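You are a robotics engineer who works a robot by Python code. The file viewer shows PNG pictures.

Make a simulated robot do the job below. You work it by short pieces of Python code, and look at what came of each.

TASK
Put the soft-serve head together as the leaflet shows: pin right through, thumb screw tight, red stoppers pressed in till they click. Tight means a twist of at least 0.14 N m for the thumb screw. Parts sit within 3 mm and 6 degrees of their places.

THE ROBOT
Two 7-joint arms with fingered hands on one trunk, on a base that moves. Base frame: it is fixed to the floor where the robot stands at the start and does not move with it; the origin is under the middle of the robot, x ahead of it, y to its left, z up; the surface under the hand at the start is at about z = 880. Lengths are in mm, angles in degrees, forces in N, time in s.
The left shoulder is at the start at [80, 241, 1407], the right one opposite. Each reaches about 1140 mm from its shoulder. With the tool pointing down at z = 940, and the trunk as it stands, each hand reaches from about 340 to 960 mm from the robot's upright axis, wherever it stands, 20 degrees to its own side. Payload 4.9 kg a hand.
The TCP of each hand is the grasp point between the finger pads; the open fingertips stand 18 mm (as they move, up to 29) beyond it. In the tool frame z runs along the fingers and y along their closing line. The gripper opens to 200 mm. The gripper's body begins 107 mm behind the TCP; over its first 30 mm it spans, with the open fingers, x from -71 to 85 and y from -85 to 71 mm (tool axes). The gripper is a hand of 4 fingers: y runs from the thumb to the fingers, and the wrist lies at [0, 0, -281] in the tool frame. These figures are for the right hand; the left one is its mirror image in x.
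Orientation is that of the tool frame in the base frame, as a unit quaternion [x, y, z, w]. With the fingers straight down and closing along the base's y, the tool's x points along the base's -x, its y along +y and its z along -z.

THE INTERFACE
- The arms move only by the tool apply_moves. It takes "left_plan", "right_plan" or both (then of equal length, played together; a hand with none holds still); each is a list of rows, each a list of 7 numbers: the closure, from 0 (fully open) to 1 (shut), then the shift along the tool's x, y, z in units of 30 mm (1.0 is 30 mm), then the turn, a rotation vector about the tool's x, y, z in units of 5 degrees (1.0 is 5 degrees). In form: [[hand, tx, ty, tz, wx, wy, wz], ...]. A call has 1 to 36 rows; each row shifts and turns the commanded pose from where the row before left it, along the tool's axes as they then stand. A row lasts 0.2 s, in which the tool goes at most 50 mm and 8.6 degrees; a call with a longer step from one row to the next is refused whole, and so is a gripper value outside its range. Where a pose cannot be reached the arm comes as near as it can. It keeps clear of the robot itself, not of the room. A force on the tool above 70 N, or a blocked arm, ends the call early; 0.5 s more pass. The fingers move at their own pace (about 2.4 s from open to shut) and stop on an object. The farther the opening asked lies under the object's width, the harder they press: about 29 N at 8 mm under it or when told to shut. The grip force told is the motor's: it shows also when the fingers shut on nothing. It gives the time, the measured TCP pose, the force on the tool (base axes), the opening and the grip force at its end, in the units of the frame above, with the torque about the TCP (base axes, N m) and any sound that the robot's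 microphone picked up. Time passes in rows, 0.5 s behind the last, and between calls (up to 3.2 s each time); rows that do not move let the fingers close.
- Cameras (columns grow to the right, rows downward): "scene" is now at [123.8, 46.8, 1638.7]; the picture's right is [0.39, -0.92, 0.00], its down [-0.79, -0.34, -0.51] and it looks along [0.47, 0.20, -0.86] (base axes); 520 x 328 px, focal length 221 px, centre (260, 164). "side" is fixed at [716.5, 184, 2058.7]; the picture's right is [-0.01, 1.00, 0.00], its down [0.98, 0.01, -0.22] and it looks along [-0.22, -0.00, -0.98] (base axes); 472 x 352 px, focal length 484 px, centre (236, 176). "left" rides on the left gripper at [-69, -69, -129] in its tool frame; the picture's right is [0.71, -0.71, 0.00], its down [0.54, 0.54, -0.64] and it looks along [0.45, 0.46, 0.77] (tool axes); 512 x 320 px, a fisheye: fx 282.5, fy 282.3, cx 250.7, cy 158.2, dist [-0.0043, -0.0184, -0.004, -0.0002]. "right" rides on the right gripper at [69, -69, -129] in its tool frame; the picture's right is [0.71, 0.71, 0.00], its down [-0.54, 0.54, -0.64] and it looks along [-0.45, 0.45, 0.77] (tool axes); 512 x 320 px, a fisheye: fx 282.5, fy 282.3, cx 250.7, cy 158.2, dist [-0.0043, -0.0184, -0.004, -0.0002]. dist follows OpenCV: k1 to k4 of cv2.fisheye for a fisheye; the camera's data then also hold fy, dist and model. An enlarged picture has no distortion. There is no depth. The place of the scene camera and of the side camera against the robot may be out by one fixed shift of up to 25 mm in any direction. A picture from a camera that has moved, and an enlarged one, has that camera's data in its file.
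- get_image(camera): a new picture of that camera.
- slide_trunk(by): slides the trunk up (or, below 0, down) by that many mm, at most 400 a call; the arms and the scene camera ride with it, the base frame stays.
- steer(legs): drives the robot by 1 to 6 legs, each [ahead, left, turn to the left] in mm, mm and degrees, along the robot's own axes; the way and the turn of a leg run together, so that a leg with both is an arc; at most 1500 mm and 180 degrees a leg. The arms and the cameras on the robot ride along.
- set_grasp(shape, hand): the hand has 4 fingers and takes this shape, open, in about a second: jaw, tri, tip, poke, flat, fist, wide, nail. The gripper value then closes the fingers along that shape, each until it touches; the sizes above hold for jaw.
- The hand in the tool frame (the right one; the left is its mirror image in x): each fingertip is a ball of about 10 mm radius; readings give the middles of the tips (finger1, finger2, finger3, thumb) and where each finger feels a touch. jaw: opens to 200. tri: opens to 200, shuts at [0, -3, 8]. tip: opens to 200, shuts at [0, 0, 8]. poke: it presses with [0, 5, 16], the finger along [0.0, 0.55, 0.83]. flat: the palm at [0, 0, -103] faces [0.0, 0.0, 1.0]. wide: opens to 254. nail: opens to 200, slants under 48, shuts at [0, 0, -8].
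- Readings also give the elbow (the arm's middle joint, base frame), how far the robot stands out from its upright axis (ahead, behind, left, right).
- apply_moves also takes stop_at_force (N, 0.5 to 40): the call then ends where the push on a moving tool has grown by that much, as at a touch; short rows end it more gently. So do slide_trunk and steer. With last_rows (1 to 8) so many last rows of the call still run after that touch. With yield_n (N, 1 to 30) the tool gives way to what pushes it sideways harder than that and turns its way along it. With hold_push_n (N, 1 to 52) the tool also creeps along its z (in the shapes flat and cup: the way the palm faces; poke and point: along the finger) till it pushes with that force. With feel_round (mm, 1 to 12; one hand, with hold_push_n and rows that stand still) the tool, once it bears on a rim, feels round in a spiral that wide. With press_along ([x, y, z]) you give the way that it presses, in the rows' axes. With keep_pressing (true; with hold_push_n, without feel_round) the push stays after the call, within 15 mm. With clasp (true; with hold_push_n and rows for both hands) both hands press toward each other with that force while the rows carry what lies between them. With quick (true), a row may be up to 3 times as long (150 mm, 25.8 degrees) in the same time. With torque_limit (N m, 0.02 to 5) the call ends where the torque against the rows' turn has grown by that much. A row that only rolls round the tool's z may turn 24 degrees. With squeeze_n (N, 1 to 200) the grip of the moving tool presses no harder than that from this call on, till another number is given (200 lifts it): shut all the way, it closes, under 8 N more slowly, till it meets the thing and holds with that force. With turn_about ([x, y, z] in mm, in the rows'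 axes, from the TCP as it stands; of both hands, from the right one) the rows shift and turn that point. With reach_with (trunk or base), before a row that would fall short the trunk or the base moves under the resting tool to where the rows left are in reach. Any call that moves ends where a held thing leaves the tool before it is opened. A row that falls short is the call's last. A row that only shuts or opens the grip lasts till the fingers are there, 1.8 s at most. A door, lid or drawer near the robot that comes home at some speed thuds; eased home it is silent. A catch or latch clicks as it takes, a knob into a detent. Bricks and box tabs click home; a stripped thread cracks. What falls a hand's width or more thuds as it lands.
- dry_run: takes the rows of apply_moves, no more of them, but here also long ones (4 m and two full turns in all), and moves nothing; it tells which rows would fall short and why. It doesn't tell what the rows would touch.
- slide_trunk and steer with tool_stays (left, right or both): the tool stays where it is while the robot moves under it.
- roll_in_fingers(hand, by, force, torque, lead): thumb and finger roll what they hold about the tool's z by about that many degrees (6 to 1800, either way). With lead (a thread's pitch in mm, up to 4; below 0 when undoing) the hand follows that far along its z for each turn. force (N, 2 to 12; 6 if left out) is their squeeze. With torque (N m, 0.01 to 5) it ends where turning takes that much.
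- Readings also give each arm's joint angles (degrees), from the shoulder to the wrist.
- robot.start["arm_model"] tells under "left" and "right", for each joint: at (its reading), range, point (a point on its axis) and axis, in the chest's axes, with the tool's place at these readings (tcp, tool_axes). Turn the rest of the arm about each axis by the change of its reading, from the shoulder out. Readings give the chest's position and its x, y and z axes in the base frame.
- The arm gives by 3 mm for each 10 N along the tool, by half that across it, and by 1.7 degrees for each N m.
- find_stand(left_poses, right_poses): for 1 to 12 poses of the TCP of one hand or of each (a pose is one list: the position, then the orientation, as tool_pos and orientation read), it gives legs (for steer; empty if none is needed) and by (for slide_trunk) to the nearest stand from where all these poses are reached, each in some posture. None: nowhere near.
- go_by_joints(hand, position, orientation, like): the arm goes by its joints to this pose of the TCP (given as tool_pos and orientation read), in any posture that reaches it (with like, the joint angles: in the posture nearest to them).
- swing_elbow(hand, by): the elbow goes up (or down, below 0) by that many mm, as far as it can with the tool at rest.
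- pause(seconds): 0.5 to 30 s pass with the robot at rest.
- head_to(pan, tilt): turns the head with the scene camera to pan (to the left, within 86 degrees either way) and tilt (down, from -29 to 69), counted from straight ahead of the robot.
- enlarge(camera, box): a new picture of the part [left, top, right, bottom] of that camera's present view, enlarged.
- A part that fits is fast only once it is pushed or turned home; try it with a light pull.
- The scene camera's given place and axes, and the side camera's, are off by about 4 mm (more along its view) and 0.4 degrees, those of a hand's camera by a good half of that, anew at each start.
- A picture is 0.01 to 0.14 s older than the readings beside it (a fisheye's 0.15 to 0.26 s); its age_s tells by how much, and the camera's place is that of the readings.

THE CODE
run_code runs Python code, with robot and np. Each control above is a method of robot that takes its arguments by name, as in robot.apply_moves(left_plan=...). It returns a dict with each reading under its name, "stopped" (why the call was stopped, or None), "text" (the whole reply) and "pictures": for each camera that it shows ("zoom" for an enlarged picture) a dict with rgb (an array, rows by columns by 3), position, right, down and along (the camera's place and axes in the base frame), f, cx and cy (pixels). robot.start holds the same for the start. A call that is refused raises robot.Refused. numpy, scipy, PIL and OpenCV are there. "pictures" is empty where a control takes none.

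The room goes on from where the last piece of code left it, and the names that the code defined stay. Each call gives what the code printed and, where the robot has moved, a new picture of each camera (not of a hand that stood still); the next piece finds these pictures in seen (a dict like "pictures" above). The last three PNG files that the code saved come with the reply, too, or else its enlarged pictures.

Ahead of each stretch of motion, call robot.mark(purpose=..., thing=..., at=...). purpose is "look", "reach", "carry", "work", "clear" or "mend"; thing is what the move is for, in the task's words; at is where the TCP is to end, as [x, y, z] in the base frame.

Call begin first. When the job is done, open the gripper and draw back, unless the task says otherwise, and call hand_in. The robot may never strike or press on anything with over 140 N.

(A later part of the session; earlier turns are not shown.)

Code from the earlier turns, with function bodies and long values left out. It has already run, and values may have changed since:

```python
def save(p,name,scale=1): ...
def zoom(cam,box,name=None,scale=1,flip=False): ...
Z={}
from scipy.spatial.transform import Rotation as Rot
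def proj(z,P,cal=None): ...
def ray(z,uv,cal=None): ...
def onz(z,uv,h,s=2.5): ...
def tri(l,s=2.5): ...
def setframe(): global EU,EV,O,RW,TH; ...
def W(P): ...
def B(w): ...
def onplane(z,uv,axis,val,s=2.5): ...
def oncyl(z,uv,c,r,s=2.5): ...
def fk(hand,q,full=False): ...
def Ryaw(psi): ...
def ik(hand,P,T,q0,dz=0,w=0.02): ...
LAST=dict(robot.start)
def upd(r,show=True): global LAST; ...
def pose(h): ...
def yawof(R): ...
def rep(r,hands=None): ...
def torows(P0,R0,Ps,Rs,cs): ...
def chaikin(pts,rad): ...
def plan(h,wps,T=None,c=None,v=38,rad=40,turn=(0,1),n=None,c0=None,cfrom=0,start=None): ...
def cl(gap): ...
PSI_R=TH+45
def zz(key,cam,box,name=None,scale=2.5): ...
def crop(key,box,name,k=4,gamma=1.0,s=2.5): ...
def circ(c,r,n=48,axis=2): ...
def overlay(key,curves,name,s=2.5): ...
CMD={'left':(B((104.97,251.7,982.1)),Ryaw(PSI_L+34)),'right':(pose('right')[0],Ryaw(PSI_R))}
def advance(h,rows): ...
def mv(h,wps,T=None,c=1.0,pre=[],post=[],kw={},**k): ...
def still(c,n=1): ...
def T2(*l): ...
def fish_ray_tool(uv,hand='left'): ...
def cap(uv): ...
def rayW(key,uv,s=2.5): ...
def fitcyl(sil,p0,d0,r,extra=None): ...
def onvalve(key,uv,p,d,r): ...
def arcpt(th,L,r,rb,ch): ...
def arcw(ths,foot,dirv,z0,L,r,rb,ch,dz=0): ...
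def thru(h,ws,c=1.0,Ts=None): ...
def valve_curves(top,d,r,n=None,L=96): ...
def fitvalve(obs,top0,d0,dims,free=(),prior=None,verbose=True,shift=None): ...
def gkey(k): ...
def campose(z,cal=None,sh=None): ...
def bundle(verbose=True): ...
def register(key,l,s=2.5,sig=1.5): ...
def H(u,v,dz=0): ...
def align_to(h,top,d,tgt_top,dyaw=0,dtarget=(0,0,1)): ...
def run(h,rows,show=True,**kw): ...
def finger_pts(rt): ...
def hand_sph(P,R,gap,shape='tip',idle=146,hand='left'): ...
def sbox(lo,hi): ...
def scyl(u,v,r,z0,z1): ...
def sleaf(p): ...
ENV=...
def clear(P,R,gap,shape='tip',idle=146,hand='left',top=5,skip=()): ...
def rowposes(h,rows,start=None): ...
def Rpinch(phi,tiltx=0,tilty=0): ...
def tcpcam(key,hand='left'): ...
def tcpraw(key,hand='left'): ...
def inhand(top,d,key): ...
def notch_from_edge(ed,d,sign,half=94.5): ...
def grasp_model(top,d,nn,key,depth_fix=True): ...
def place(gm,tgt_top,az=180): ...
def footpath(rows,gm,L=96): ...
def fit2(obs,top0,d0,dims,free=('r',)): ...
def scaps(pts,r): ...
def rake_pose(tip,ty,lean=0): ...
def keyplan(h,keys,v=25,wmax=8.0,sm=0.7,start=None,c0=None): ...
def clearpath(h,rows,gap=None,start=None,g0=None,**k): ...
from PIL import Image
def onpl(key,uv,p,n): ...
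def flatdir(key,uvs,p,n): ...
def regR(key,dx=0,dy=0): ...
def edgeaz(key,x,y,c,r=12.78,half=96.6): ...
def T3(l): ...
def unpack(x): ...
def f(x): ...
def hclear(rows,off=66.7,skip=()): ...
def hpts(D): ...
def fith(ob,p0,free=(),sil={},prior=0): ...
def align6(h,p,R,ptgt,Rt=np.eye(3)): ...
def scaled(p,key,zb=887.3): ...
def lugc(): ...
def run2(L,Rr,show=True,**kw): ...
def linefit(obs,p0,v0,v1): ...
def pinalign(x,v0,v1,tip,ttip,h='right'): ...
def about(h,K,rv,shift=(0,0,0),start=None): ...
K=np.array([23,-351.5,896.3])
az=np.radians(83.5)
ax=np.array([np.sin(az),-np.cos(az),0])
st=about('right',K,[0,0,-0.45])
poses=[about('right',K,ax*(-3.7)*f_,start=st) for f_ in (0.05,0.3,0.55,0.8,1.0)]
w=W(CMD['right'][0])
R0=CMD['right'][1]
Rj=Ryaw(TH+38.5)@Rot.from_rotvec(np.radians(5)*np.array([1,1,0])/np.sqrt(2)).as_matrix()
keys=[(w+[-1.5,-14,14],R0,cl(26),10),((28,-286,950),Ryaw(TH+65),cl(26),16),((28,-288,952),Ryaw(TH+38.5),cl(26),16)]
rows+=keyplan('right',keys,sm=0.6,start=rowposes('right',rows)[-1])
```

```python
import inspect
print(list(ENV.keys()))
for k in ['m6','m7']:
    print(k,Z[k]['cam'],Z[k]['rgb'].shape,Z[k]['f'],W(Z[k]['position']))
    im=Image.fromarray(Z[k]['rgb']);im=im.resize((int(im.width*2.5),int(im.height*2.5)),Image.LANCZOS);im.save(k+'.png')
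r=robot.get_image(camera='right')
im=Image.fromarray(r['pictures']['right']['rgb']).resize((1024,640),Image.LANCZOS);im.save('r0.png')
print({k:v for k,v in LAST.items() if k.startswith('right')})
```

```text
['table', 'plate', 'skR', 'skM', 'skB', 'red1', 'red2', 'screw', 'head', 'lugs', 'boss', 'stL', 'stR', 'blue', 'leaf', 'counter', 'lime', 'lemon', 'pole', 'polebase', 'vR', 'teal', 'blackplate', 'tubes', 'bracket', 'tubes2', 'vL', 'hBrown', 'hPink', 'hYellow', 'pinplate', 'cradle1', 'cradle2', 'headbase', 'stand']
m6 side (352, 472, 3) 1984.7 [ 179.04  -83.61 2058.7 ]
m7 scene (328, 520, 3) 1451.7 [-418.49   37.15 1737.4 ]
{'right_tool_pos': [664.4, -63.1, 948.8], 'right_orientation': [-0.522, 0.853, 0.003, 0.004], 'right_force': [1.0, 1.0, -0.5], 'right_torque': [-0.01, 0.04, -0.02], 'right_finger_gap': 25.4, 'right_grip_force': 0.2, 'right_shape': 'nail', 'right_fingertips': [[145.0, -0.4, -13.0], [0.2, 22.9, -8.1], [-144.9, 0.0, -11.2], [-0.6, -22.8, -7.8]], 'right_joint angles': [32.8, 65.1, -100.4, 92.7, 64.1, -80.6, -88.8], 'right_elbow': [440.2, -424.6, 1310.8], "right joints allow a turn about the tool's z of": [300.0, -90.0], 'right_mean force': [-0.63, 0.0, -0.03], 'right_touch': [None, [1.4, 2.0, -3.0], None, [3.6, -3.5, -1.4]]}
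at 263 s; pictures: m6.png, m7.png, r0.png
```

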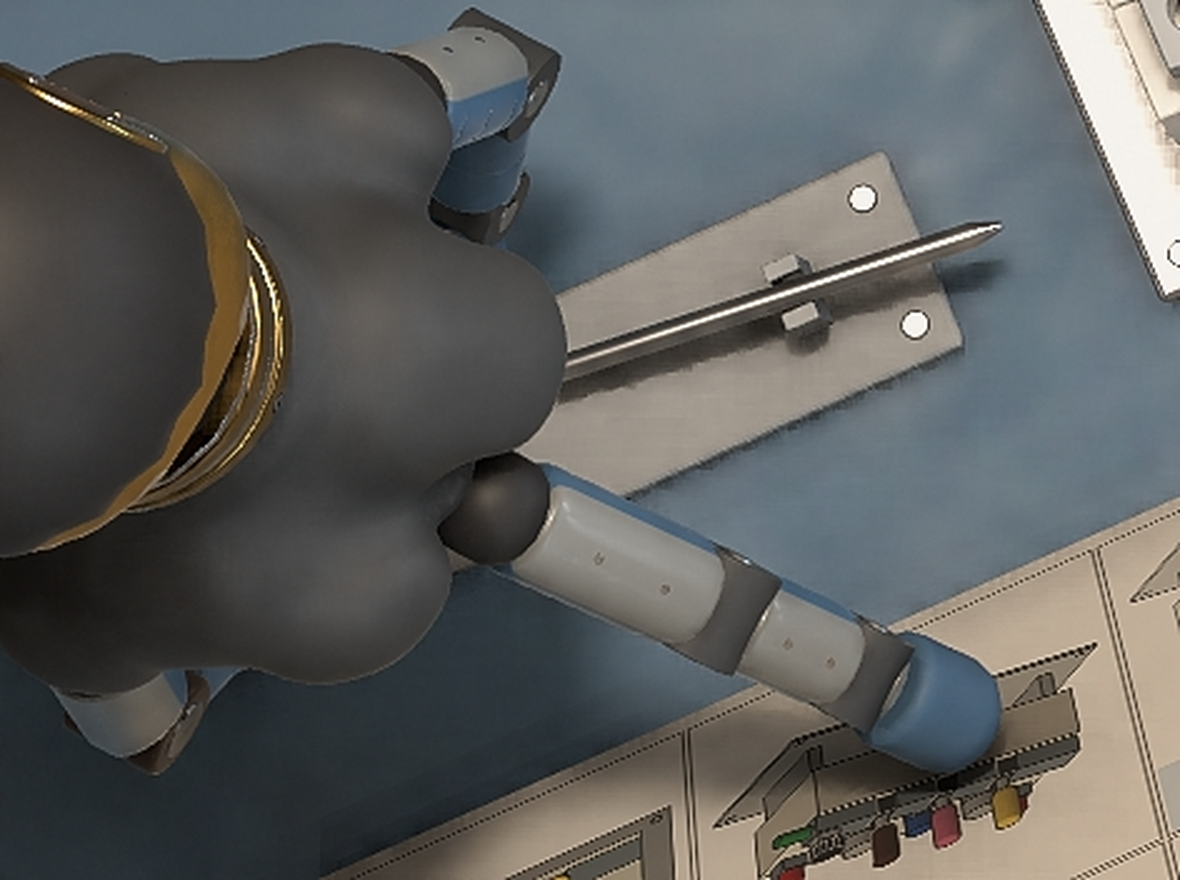

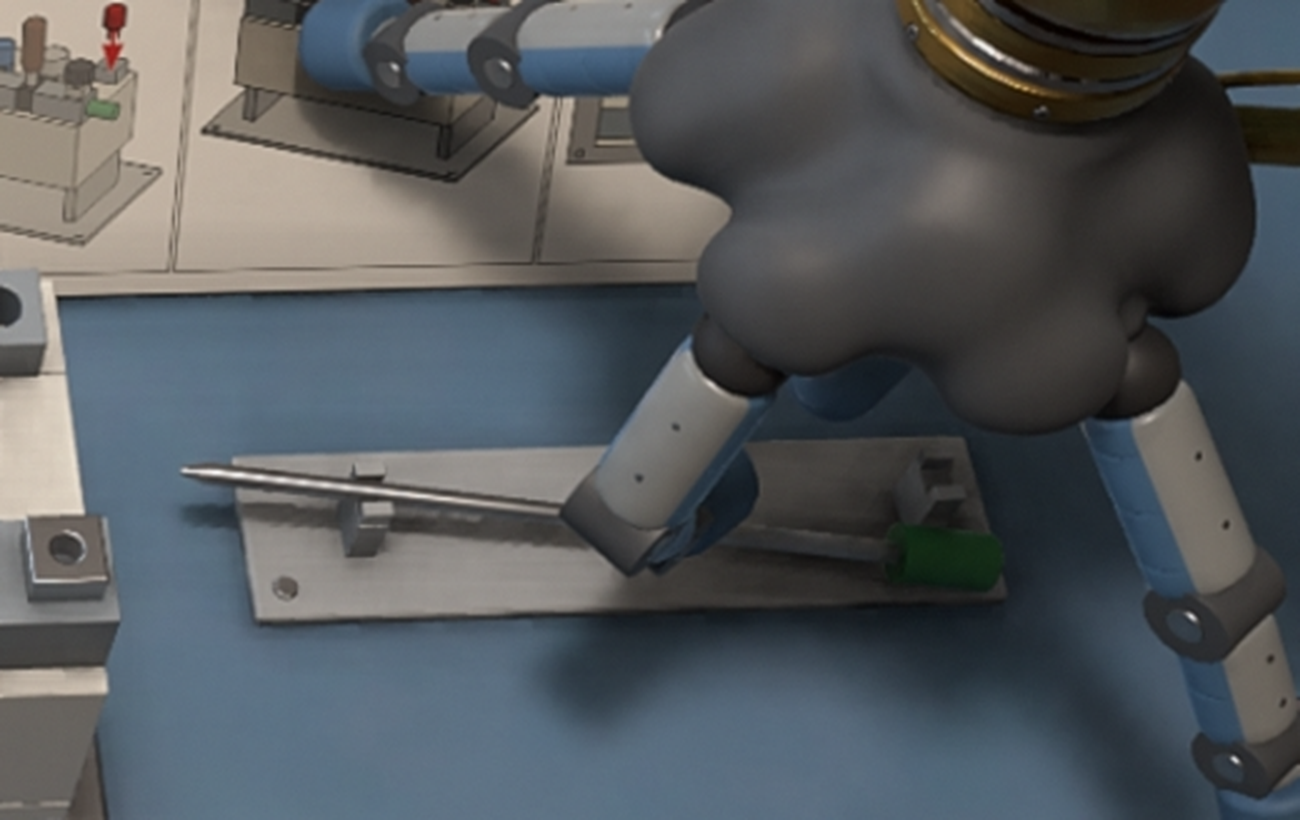

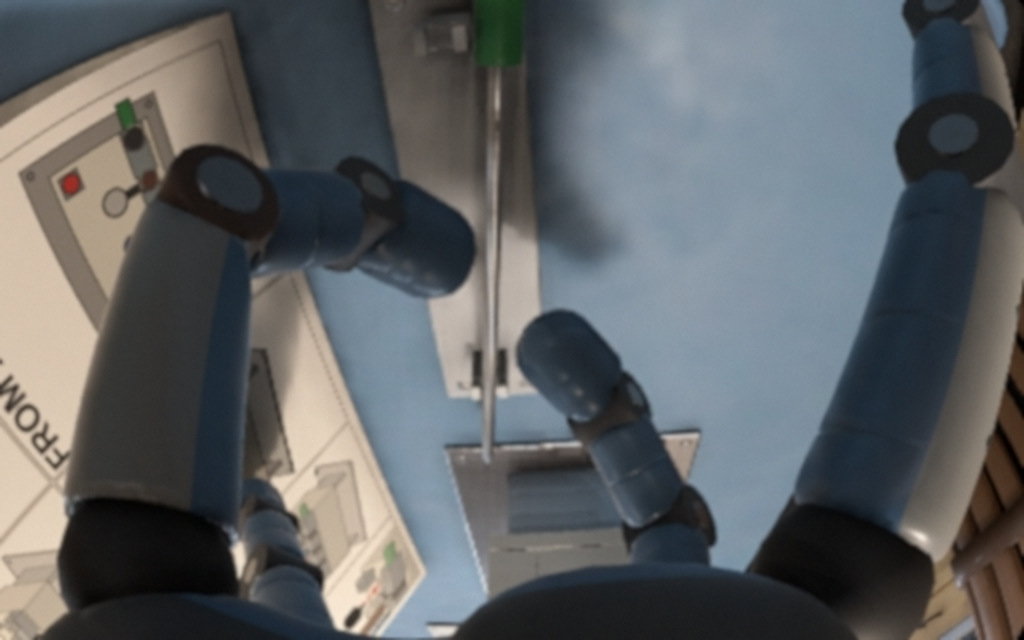

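```python
zz('n0','right',[170,0,330,240],'n0.png')
x=linefit({'m6':[(1002,227),(570,366),(800,292)],'m7':[(181,470),(560,512),(893,548),(370,491)]},(30,900),-339,-150)
print(Z['m6'].get('sh'),Z['m7'].get('sh'))
for k in ['s','m']:
    pass
print([ (k,np.round(Z[k]['sh']@RW,1)) for k in Z if 'sh' in Z[k]][-12:])
```

```text
line: at v=-339 u 24.63 z 899.03; at v=-150 u 46.80 z 912.67; yaw -6.69 pitch 4.13 rms 0.04
None None
[('b4', array([ 0.3, -1. , -1.7])), ('rf', array([-0.4,  1.1, -1.1])), ('p3', array([-0.7, -0. , -1.1])), ('rj', array([-1.7,  0.2, -1.9])), ('p4', array([-1.3,  0.3, -2. ])), ('rk', array([-1.6,  0.4, -2.5])), ('y3', array([-2. , -0.2, -1.5])), ('rn', array([-1.7,  0.2, -2. ])), ('n3', array([-1.1, -0.6, -1.1])), ('n8', array([-1.6,  1.4, -1.8])), ('m2', array([ 0.4, -0.4, -0.4])), ('m3', array([ 0.1, -0.9,  0.5]))]
at 263 s; pictures: n0.png
```

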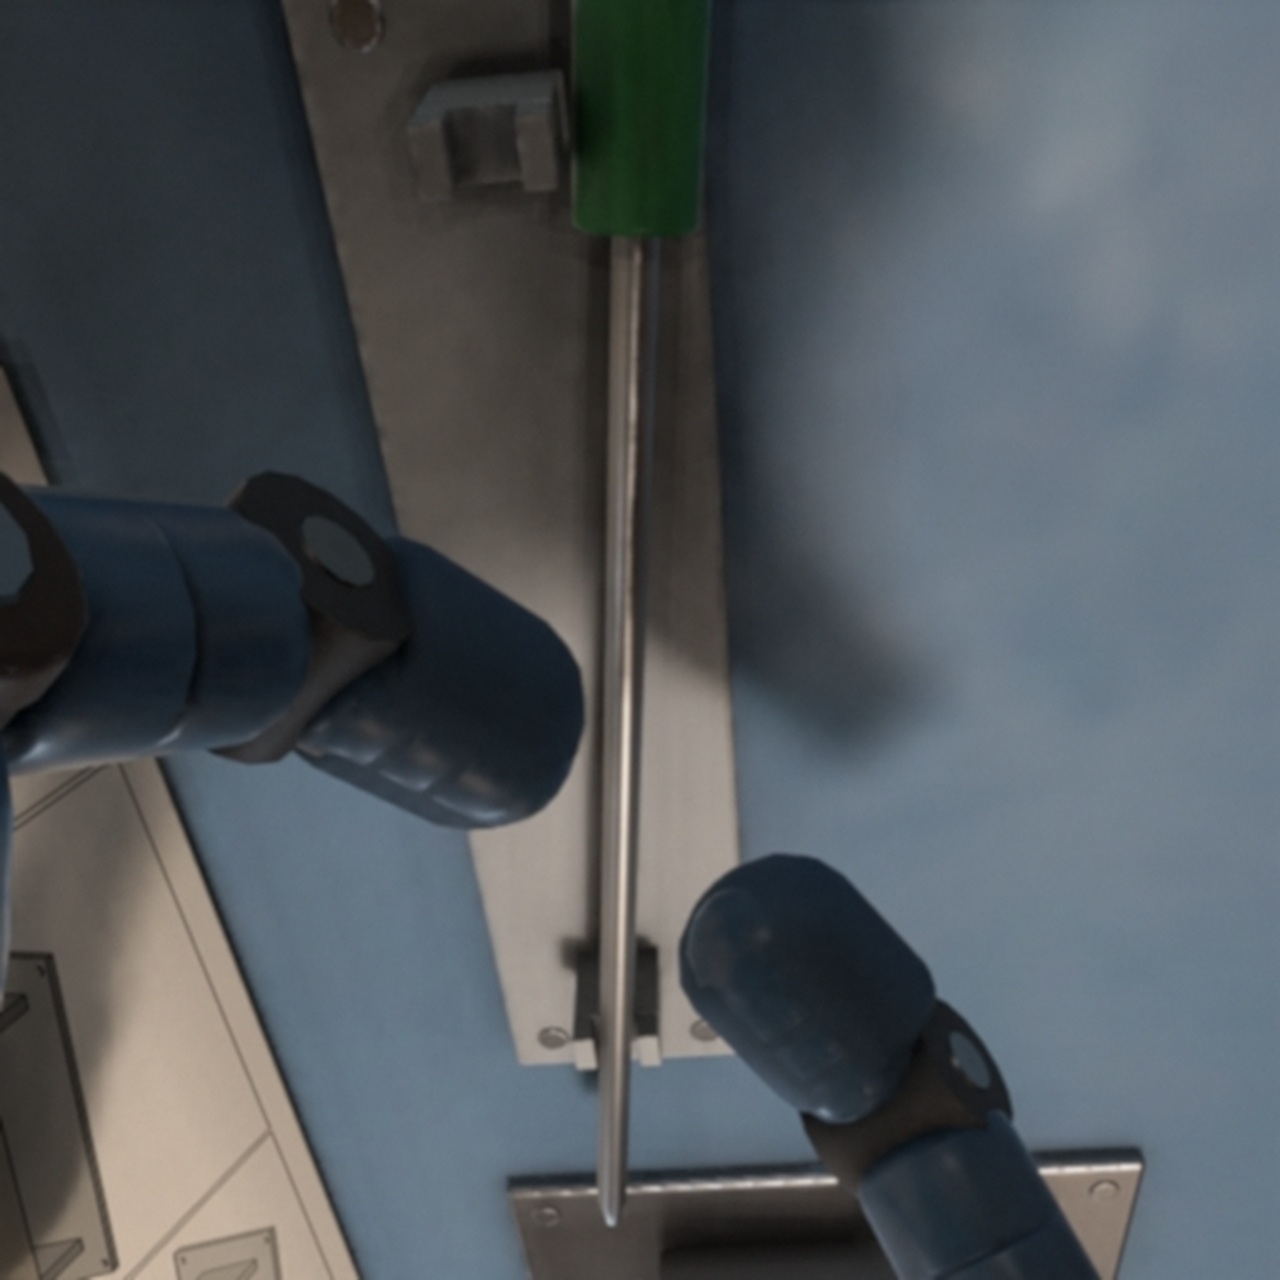

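```python
def Rpin(d):
    d=np.array(d,float);d/=np.linalg.norm(d);z=np.array([0,0,-1.]);z=z-d*(z@d);z/=np.linalg.norm(z)
    l=np.cross(z,d)  # tool (-1,-1,0)/sqrt2
    f_t=np.array([-1,1,0])/2**.5;z_t=np.array([0,0,1.]);l_t=np.cross(z_t,f_t)
    return RW@np.array([d,l,z]).T@np.array([f_t,l_t,z_t])
print(Rpin([0,1,0]),Ryaw(PSI_R))
x=linefit({'m6':[(1002,227),(570,366),(800,292)],'n0':[(635,240),(628,500),(622,760),(616,1000),(610,1222)],'m7':[(181,470),(560,512),(893,548),(370,491)]},(30,900),-339,-150)
for uv,zv in [((635,234),905.3),((610,1224),911.5)]:
    print(onplane(Z['n0'],uv,2,zv))
print(T3([('m6',(1002,227)),('n0',(610,1224))]),T3([('m7',(181,470)),('n0',(610,1224))]),T3([('m7',(181,470)),('m6',(1002,227))]))
print(W(pose('right')[0]),tcpcam('n0','right'),W(CMD['right'][0]))
dpin=np.array([np.sin(np.radians(6.7)),np.cos(np.radians(6.7)),np.tan(np.radians(4.3))]);dpin/=np.linalg.norm(dpin)
Rg=Rpin(dpin);A0=np.array([24.6,-339,897.5])+53*dpin
Pg=A0-8*(Rg[:,2]@RW);print(A0,Pg)
rows=plan('right',[Pg+[0,0,3]],Rg,cl(38),n=12,start=CMD['right'])
print(clearpath('right',rows,g0=200,shape='jaw'))
```

```text
[[-0.35 -0.94  0.  ]
 [-0.94  0.35  0.  ]
 [ 0.    0.   -1.  ]] [[-0.35 -0.94  0.  ]
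 [-0.94  0.35  0.  ]
 [ 0.    0.   -1.  ]]
line: at v=-339 u 23.75 z 900.37; at v=-150 u 48.50 z 910.71; yaw -7.46 pitch 3.13 rms 1.03
[  23.21 -340.23  905.3 ]
[  51.12 -147.21  911.5 ]
(array([  48.78, -150.52,  914.26]), array([1.85, 1.85])) (array([  49.05, -150.25,  912.52]), array([1.91, 1.91])) (array([  46.77, -150.29,  912.75]), array([0.05, 0.05]))
[  29.16 -286.86  948.8 ] [  27.7  -288.48  949.18] [  28. -288.  952.]
[  30.77 -286.51  901.47] [  30.7  -287.11  909.45]
[(3.9, 'pinplate', 1, 11), (8.9, 'table', 1, 11), (11.5, 'cradle1', 1, 6), (27.0, 'leaf', 3, 0), (43.4, 'cradle2', 3, 5), (89.5, 'headbase', 0, 0)]
at 263 s; pictures: none, as the robot has not moved
```

```python
dpin=np.array([np.sin(np.radians(7.1)),np.cos(np.radians(7.1)),np.tan(np.radians(4.3))]);dpin/=np.linalg.norm(dpin)
Rg=Rpin(dpin);Pg=np.array([29.6,-287.1,911.5])
robot.mark(purpose='reach',thing='pin',at=[float(a) for a in B(Pg)])
upd(robot.set_grasp(shape='jaw',hand='right'),False)
rows=plan('right',[Pg],Rg,cl(38),n=11,start=CMD['right'])
r=run('right',rows)
zz('n1','right',[170,0,330,240],'n1.png')
print(LAST['right_fingertips'],tcpcam('n1','right'))
```

```text
t 267.0 stopped: None
right W [  30.91 -285.9   909.9 ] yaw 62.83 zax [0.7 4.7] F [-0.08 -0.18 -0.4 ] T [ 0.05  0.01 -0.02] gap 45.2 grip 0.1
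right joints allow a turn about the tool's z of: [300.0, -80.0]
cmd [  29.6 -287.1  911.5]
[[27.5, -0.2, 6.3], [-0.2, 26.4, 7.0], [-26.6, -0.2, 6.7], [-0.2, -32.4, 6.9]] [  30.3  -285.42  908.01]
at 267 s; pictures: scene, right, side, n1.png
```

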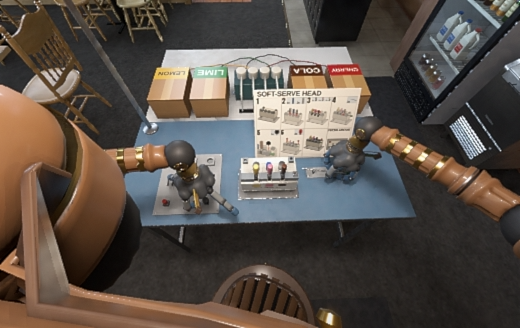

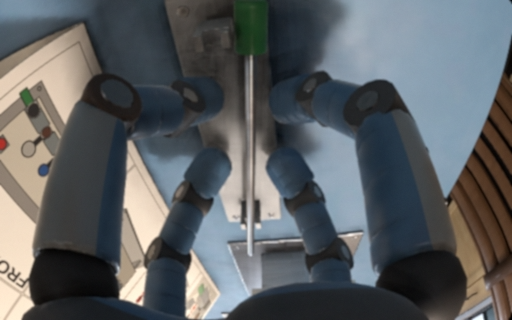

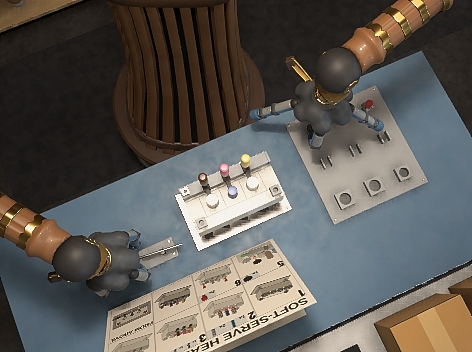

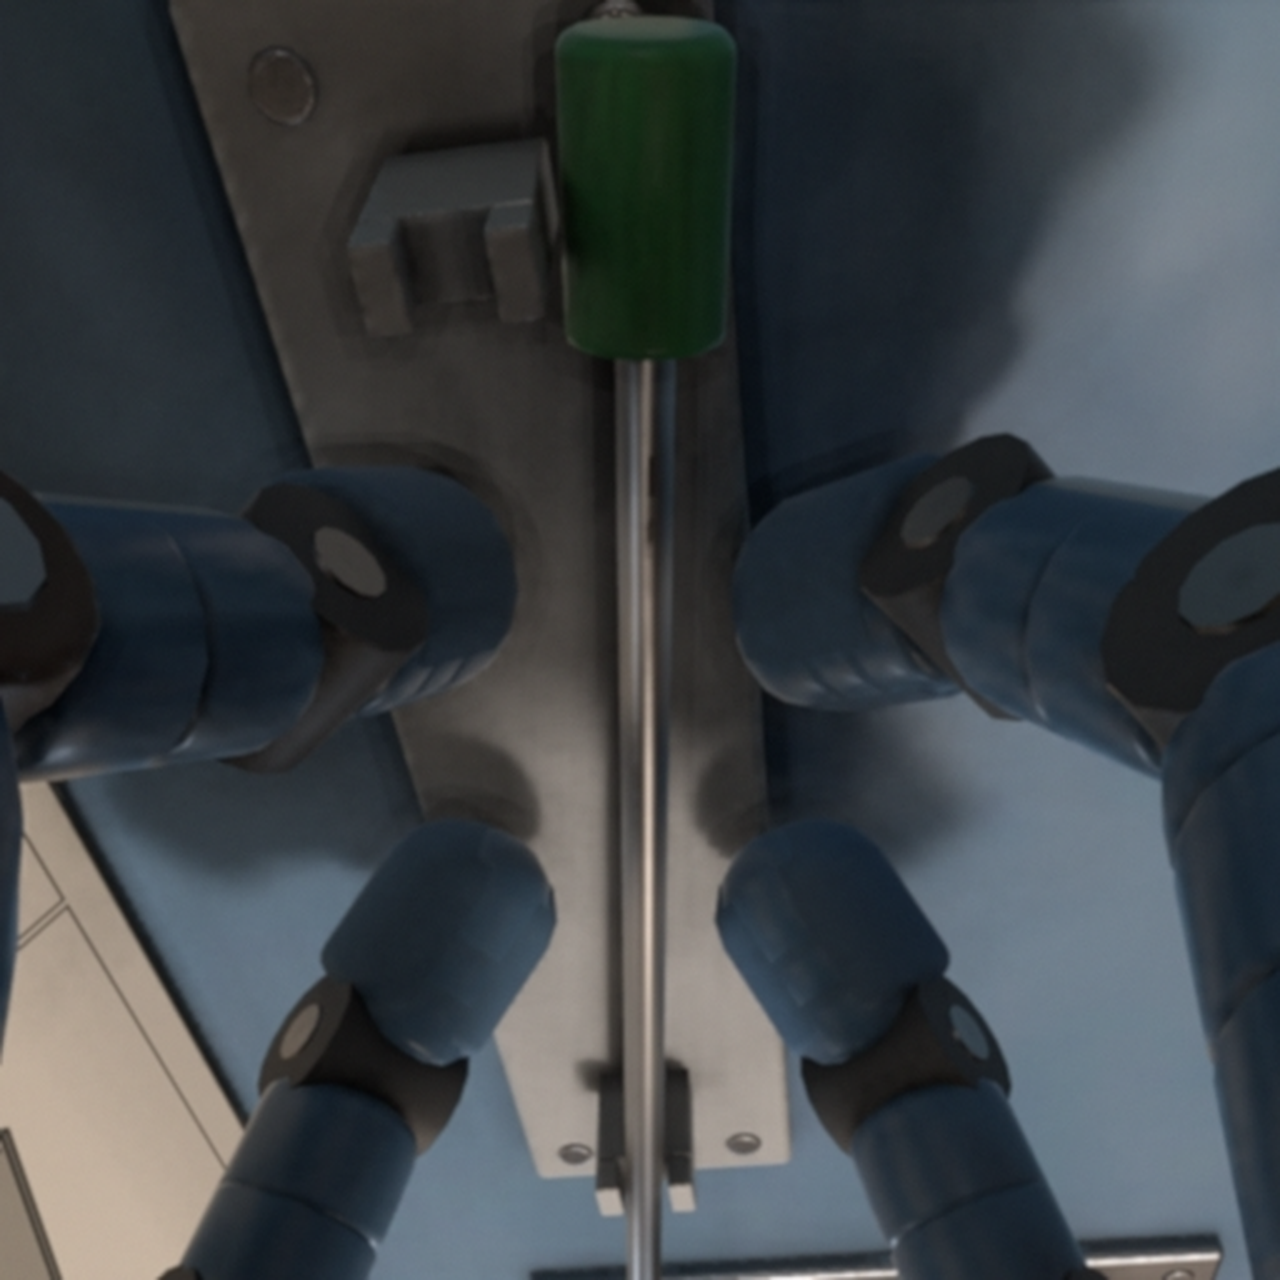

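```python
zz('n2','right',[170,0,330,240],'n2.png')
print(tcpcam('n2','right'))
for a,b in [((356,22),(282,85)),((553,1037),(575,1152)),((705,1030),(743,1141)),((635,234),(646,358))]:
    print(T3([('n0',a),('n1',b)]))
def cyldist(key,a,b,rad,d):
    p,r1=rayW(key,a);_,r2=rayW(key,b);d=np.array(d)
    q1=r1-d*(r1@d);q2=r2-d*(r2@d);q1/=np.linalg.norm(q1);q2/=np.linalg.norm(q2)
    h=np.arccos(q1@q2)/2;D=rad/np.sin(h);m=(r1+r2);m/=np.linalg.norm(m);mp=np.linalg.norm(m-d*(m@d))
    return p+m*D/mp
print(cyldist('n1',(557,60),(736,60),8,dpin),cyldist('n1',(566,320),(727,320),8,dpin),cyldist('n0',(573,200),(701,200),8,dpin))
print(cyldist('n1',(615,400),(676,400),3,dpin),cyldist('n1',(621,900),(667,900),3,dpin))
crop('n2',[480,0,820,420],'c.png',k=3,gamma=0.6)
```

```text
[  30.3  -285.42  908.01]
(array([  49.25, -366.16,  913.52]), array([0.31, 0.31]))
(array([  56.34, -186.84,  893.34]), array([1.83, 1.83]))
(array([  25.66, -183.34,  891.  ]), array([1.71, 1.71]))
(array([  22.98, -343.88,  918.89]), array([0.37, 0.37]))
[  21.6  -359.42  892.79] [  24.1  -337.55  895.95] [  22.9  -341.71  896.17]
[  24.73 -332.68  903.07] [  32.44 -267.39  908.38]
at 267 s; pictures: n2.png, c.png
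```

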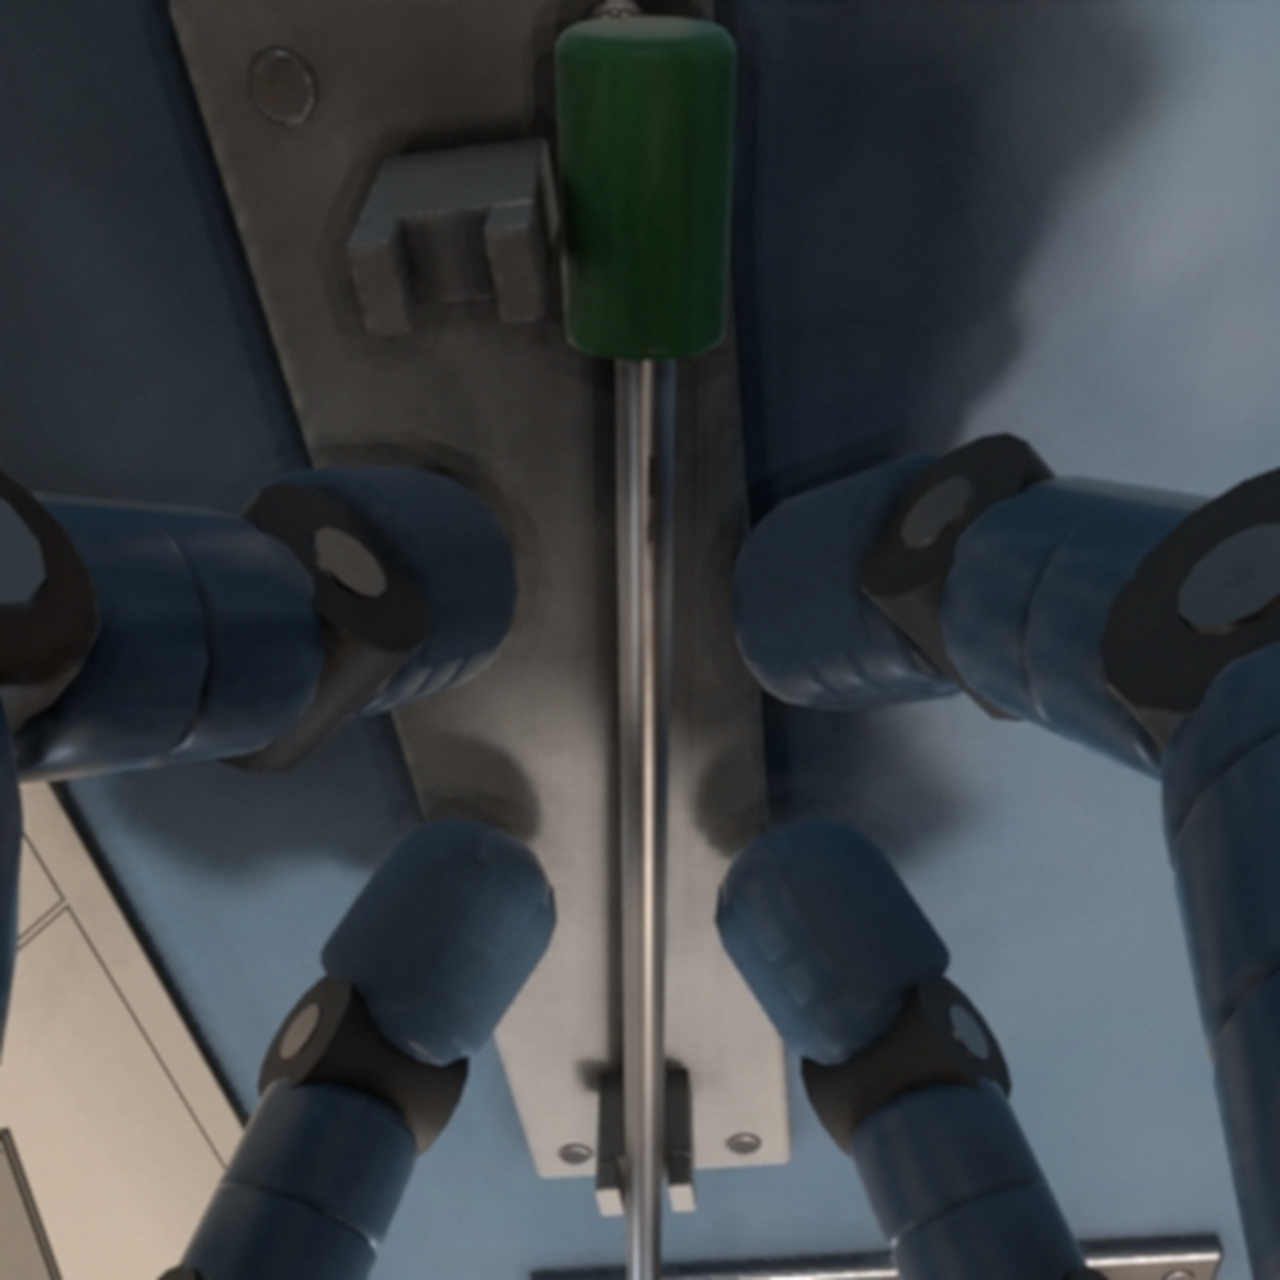

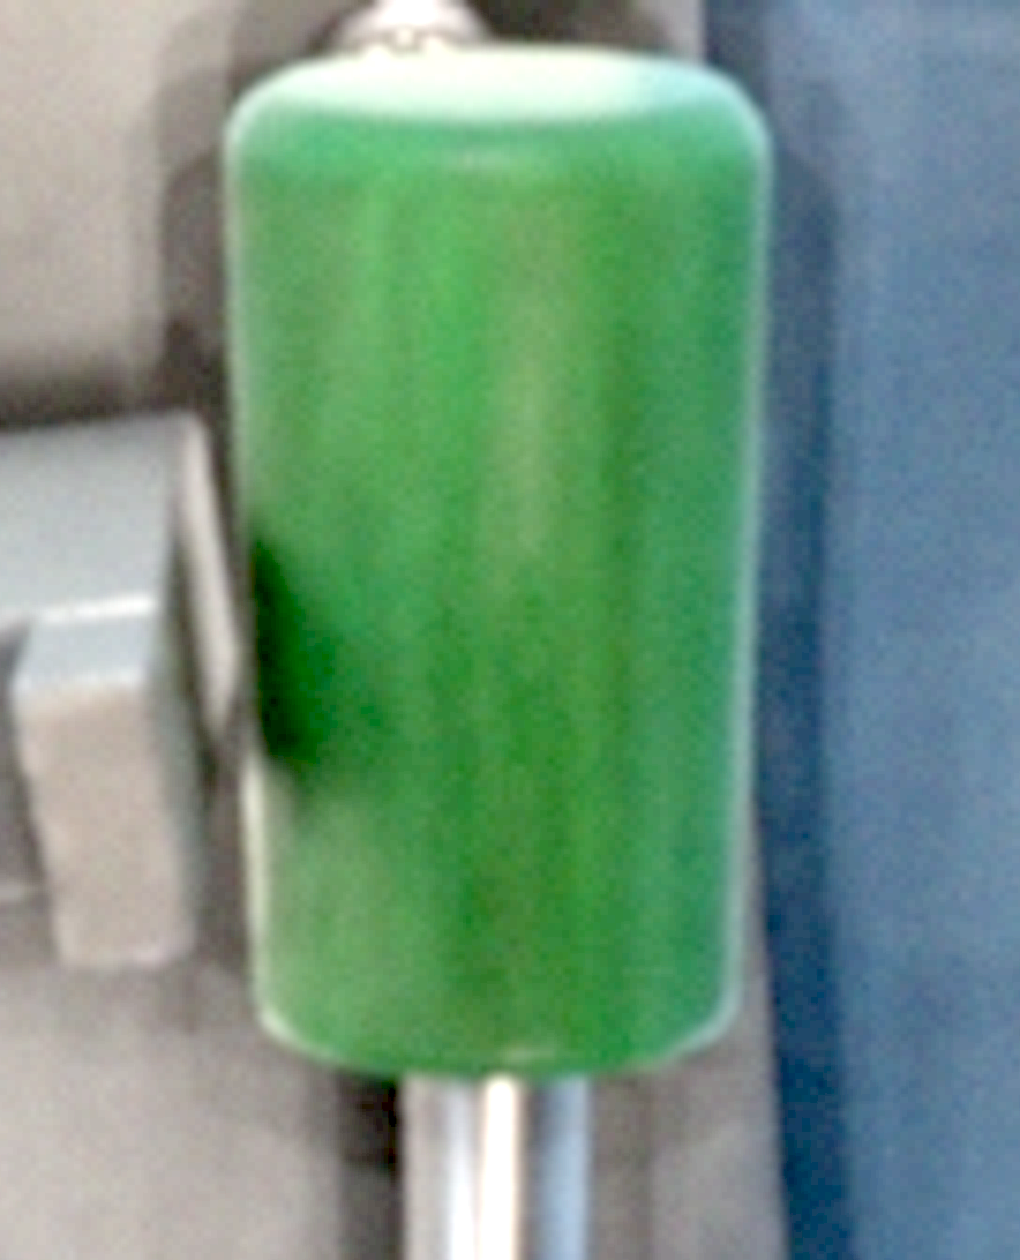

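```python
Pg=W(CMD['right'][0])+[-0.7,0,0]
robot.mark(purpose='reach',thing='pin',at=[float(a) for a in B(Pg)])
rows=thru('right',[Pg],1.0)+still(1.0,4)
r=run('right',rows,squeeze_n=4)
print(LAST['right_fingertips'],r.get('right_touch'))
zz('n3','right',[170,0,330,240],'n3.png');
```

```text
t 269.5 stopped: None
right W [  29.23 -285.02  908.7 ] yaw 62.83 zax [0.7 4.7] F [-0.74 -0.65 -0.2 ] T [0.   0.01 0.03] gap 14.3 grip 4.2
left_mean force: [0.07, 0.05, 0.21]
right_mean force: [-0.4, 0.12, -0.02]
right_touch: [[7.8, -3.5, 8.9], [-2.7, 7.8, 8.0], [-10.1, 3.6, 6.9], [5.4, -11.7, 7.1]]
right joints allow a turn about the tool's z of: [300.0, -80.0]
cmd [  28.9 -287.1  911.5]
[[13.9, -0.2, 7.6], [0.8, 13.2, 8.4], [-16.5, -1.1, 6.4], [-0.4, -17.5, 7.1]] [[7.8, -3.5, 8.9], [-2.7, 7.8, 8.0], [-10.1, 3.6, 6.9], [5.4, -11.7, 7.1]]
at 270 s; pictures: scene, right, side, n3.png
```

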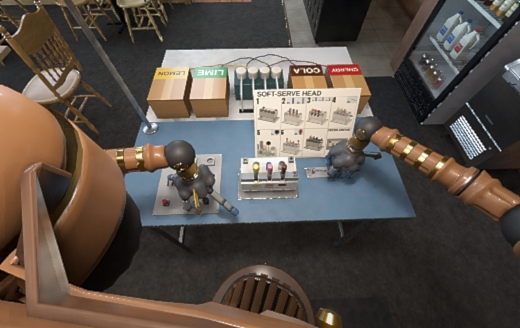

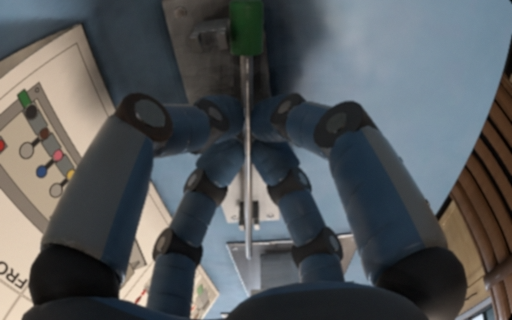

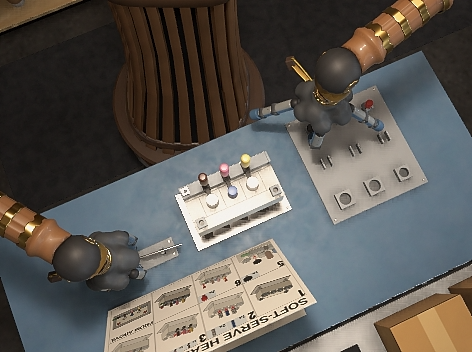

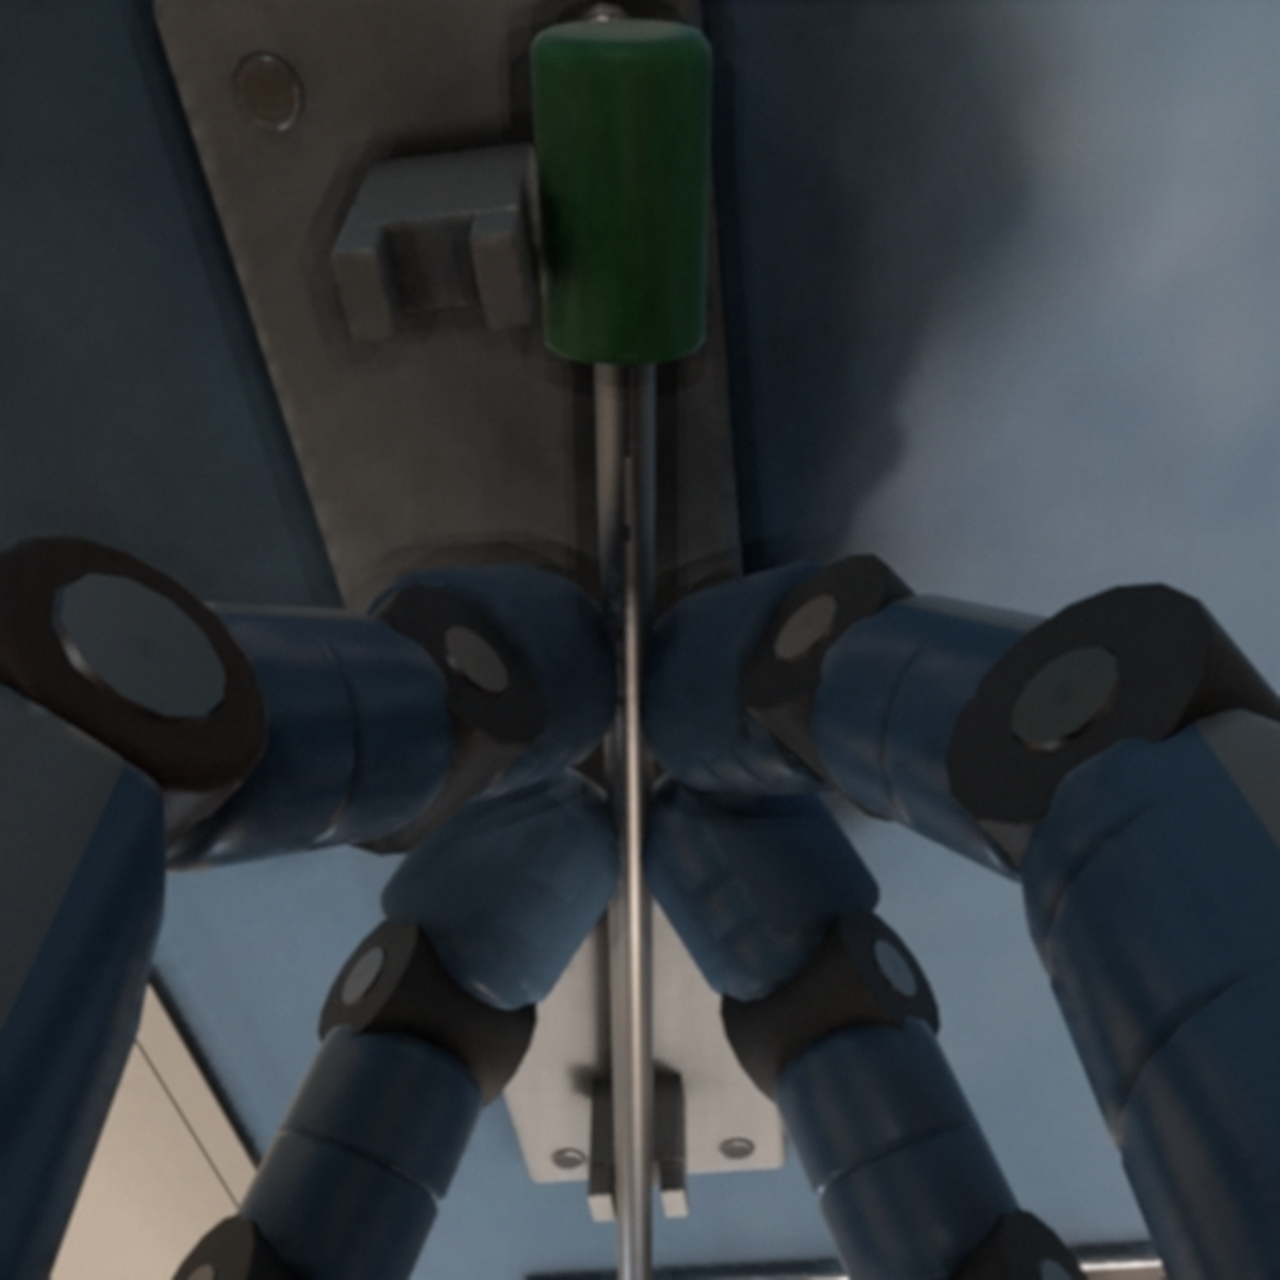

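```python
P0=W(CMD['right'][0])
robot.mark(purpose='carry',thing='pin',at=[float(a) for a in B(P0+[0,0,22])])
rows=still(1.0,2)+thru('right',[P0+[-0.1,0,1.5],P0+[-0.3,0,5],P0+[-0.5,0,10],P0+[-0.7,0,16],P0+[-0.8,0,20],P0+[-0.8,0,22]],1.0)
r=run('right',rows,squeeze_n=7)
print(LAST['right_fingertips'],r.get('right_touch'))
zz('n4','right',[170,0,330,240],'n4.png');
zz('n5','scene',[290,140,390,203],'n5.png');
```

```text
t 271.5 stopped: None
right W [  27.82 -285.7   931.3 ] yaw 62.83 zax [0.7 4.7] F [ 0.97 -0.77 -0.4 ] T [-0.02 -0.    0.  ] gap 14.0 grip 7.0
right_touch: [[8.1, -3.9, 8.3], [-4.4, 7.3, 6.2], [-9.1, 4.4, 7.2], [4.4, -11.1, 6.5]]
right joints allow a turn about the tool's z of: [300.0, -80.0]
cmd [  28.1 -287.1  933.5]
[[12.8, -0.8, 7.5], [-0.4, 13.4, 7.3], [-14.6, -0.9, 7.3], [-0.2, -16.6, 6.7]] [[8.1, -3.9, 8.3], [-4.4, 7.3, 6.2], [-9.1, 4.4, 7.2], [4.4, -11.1, 6.5]]
at 272 s; pictures: scene, right, side, n4.png, n5.png
```

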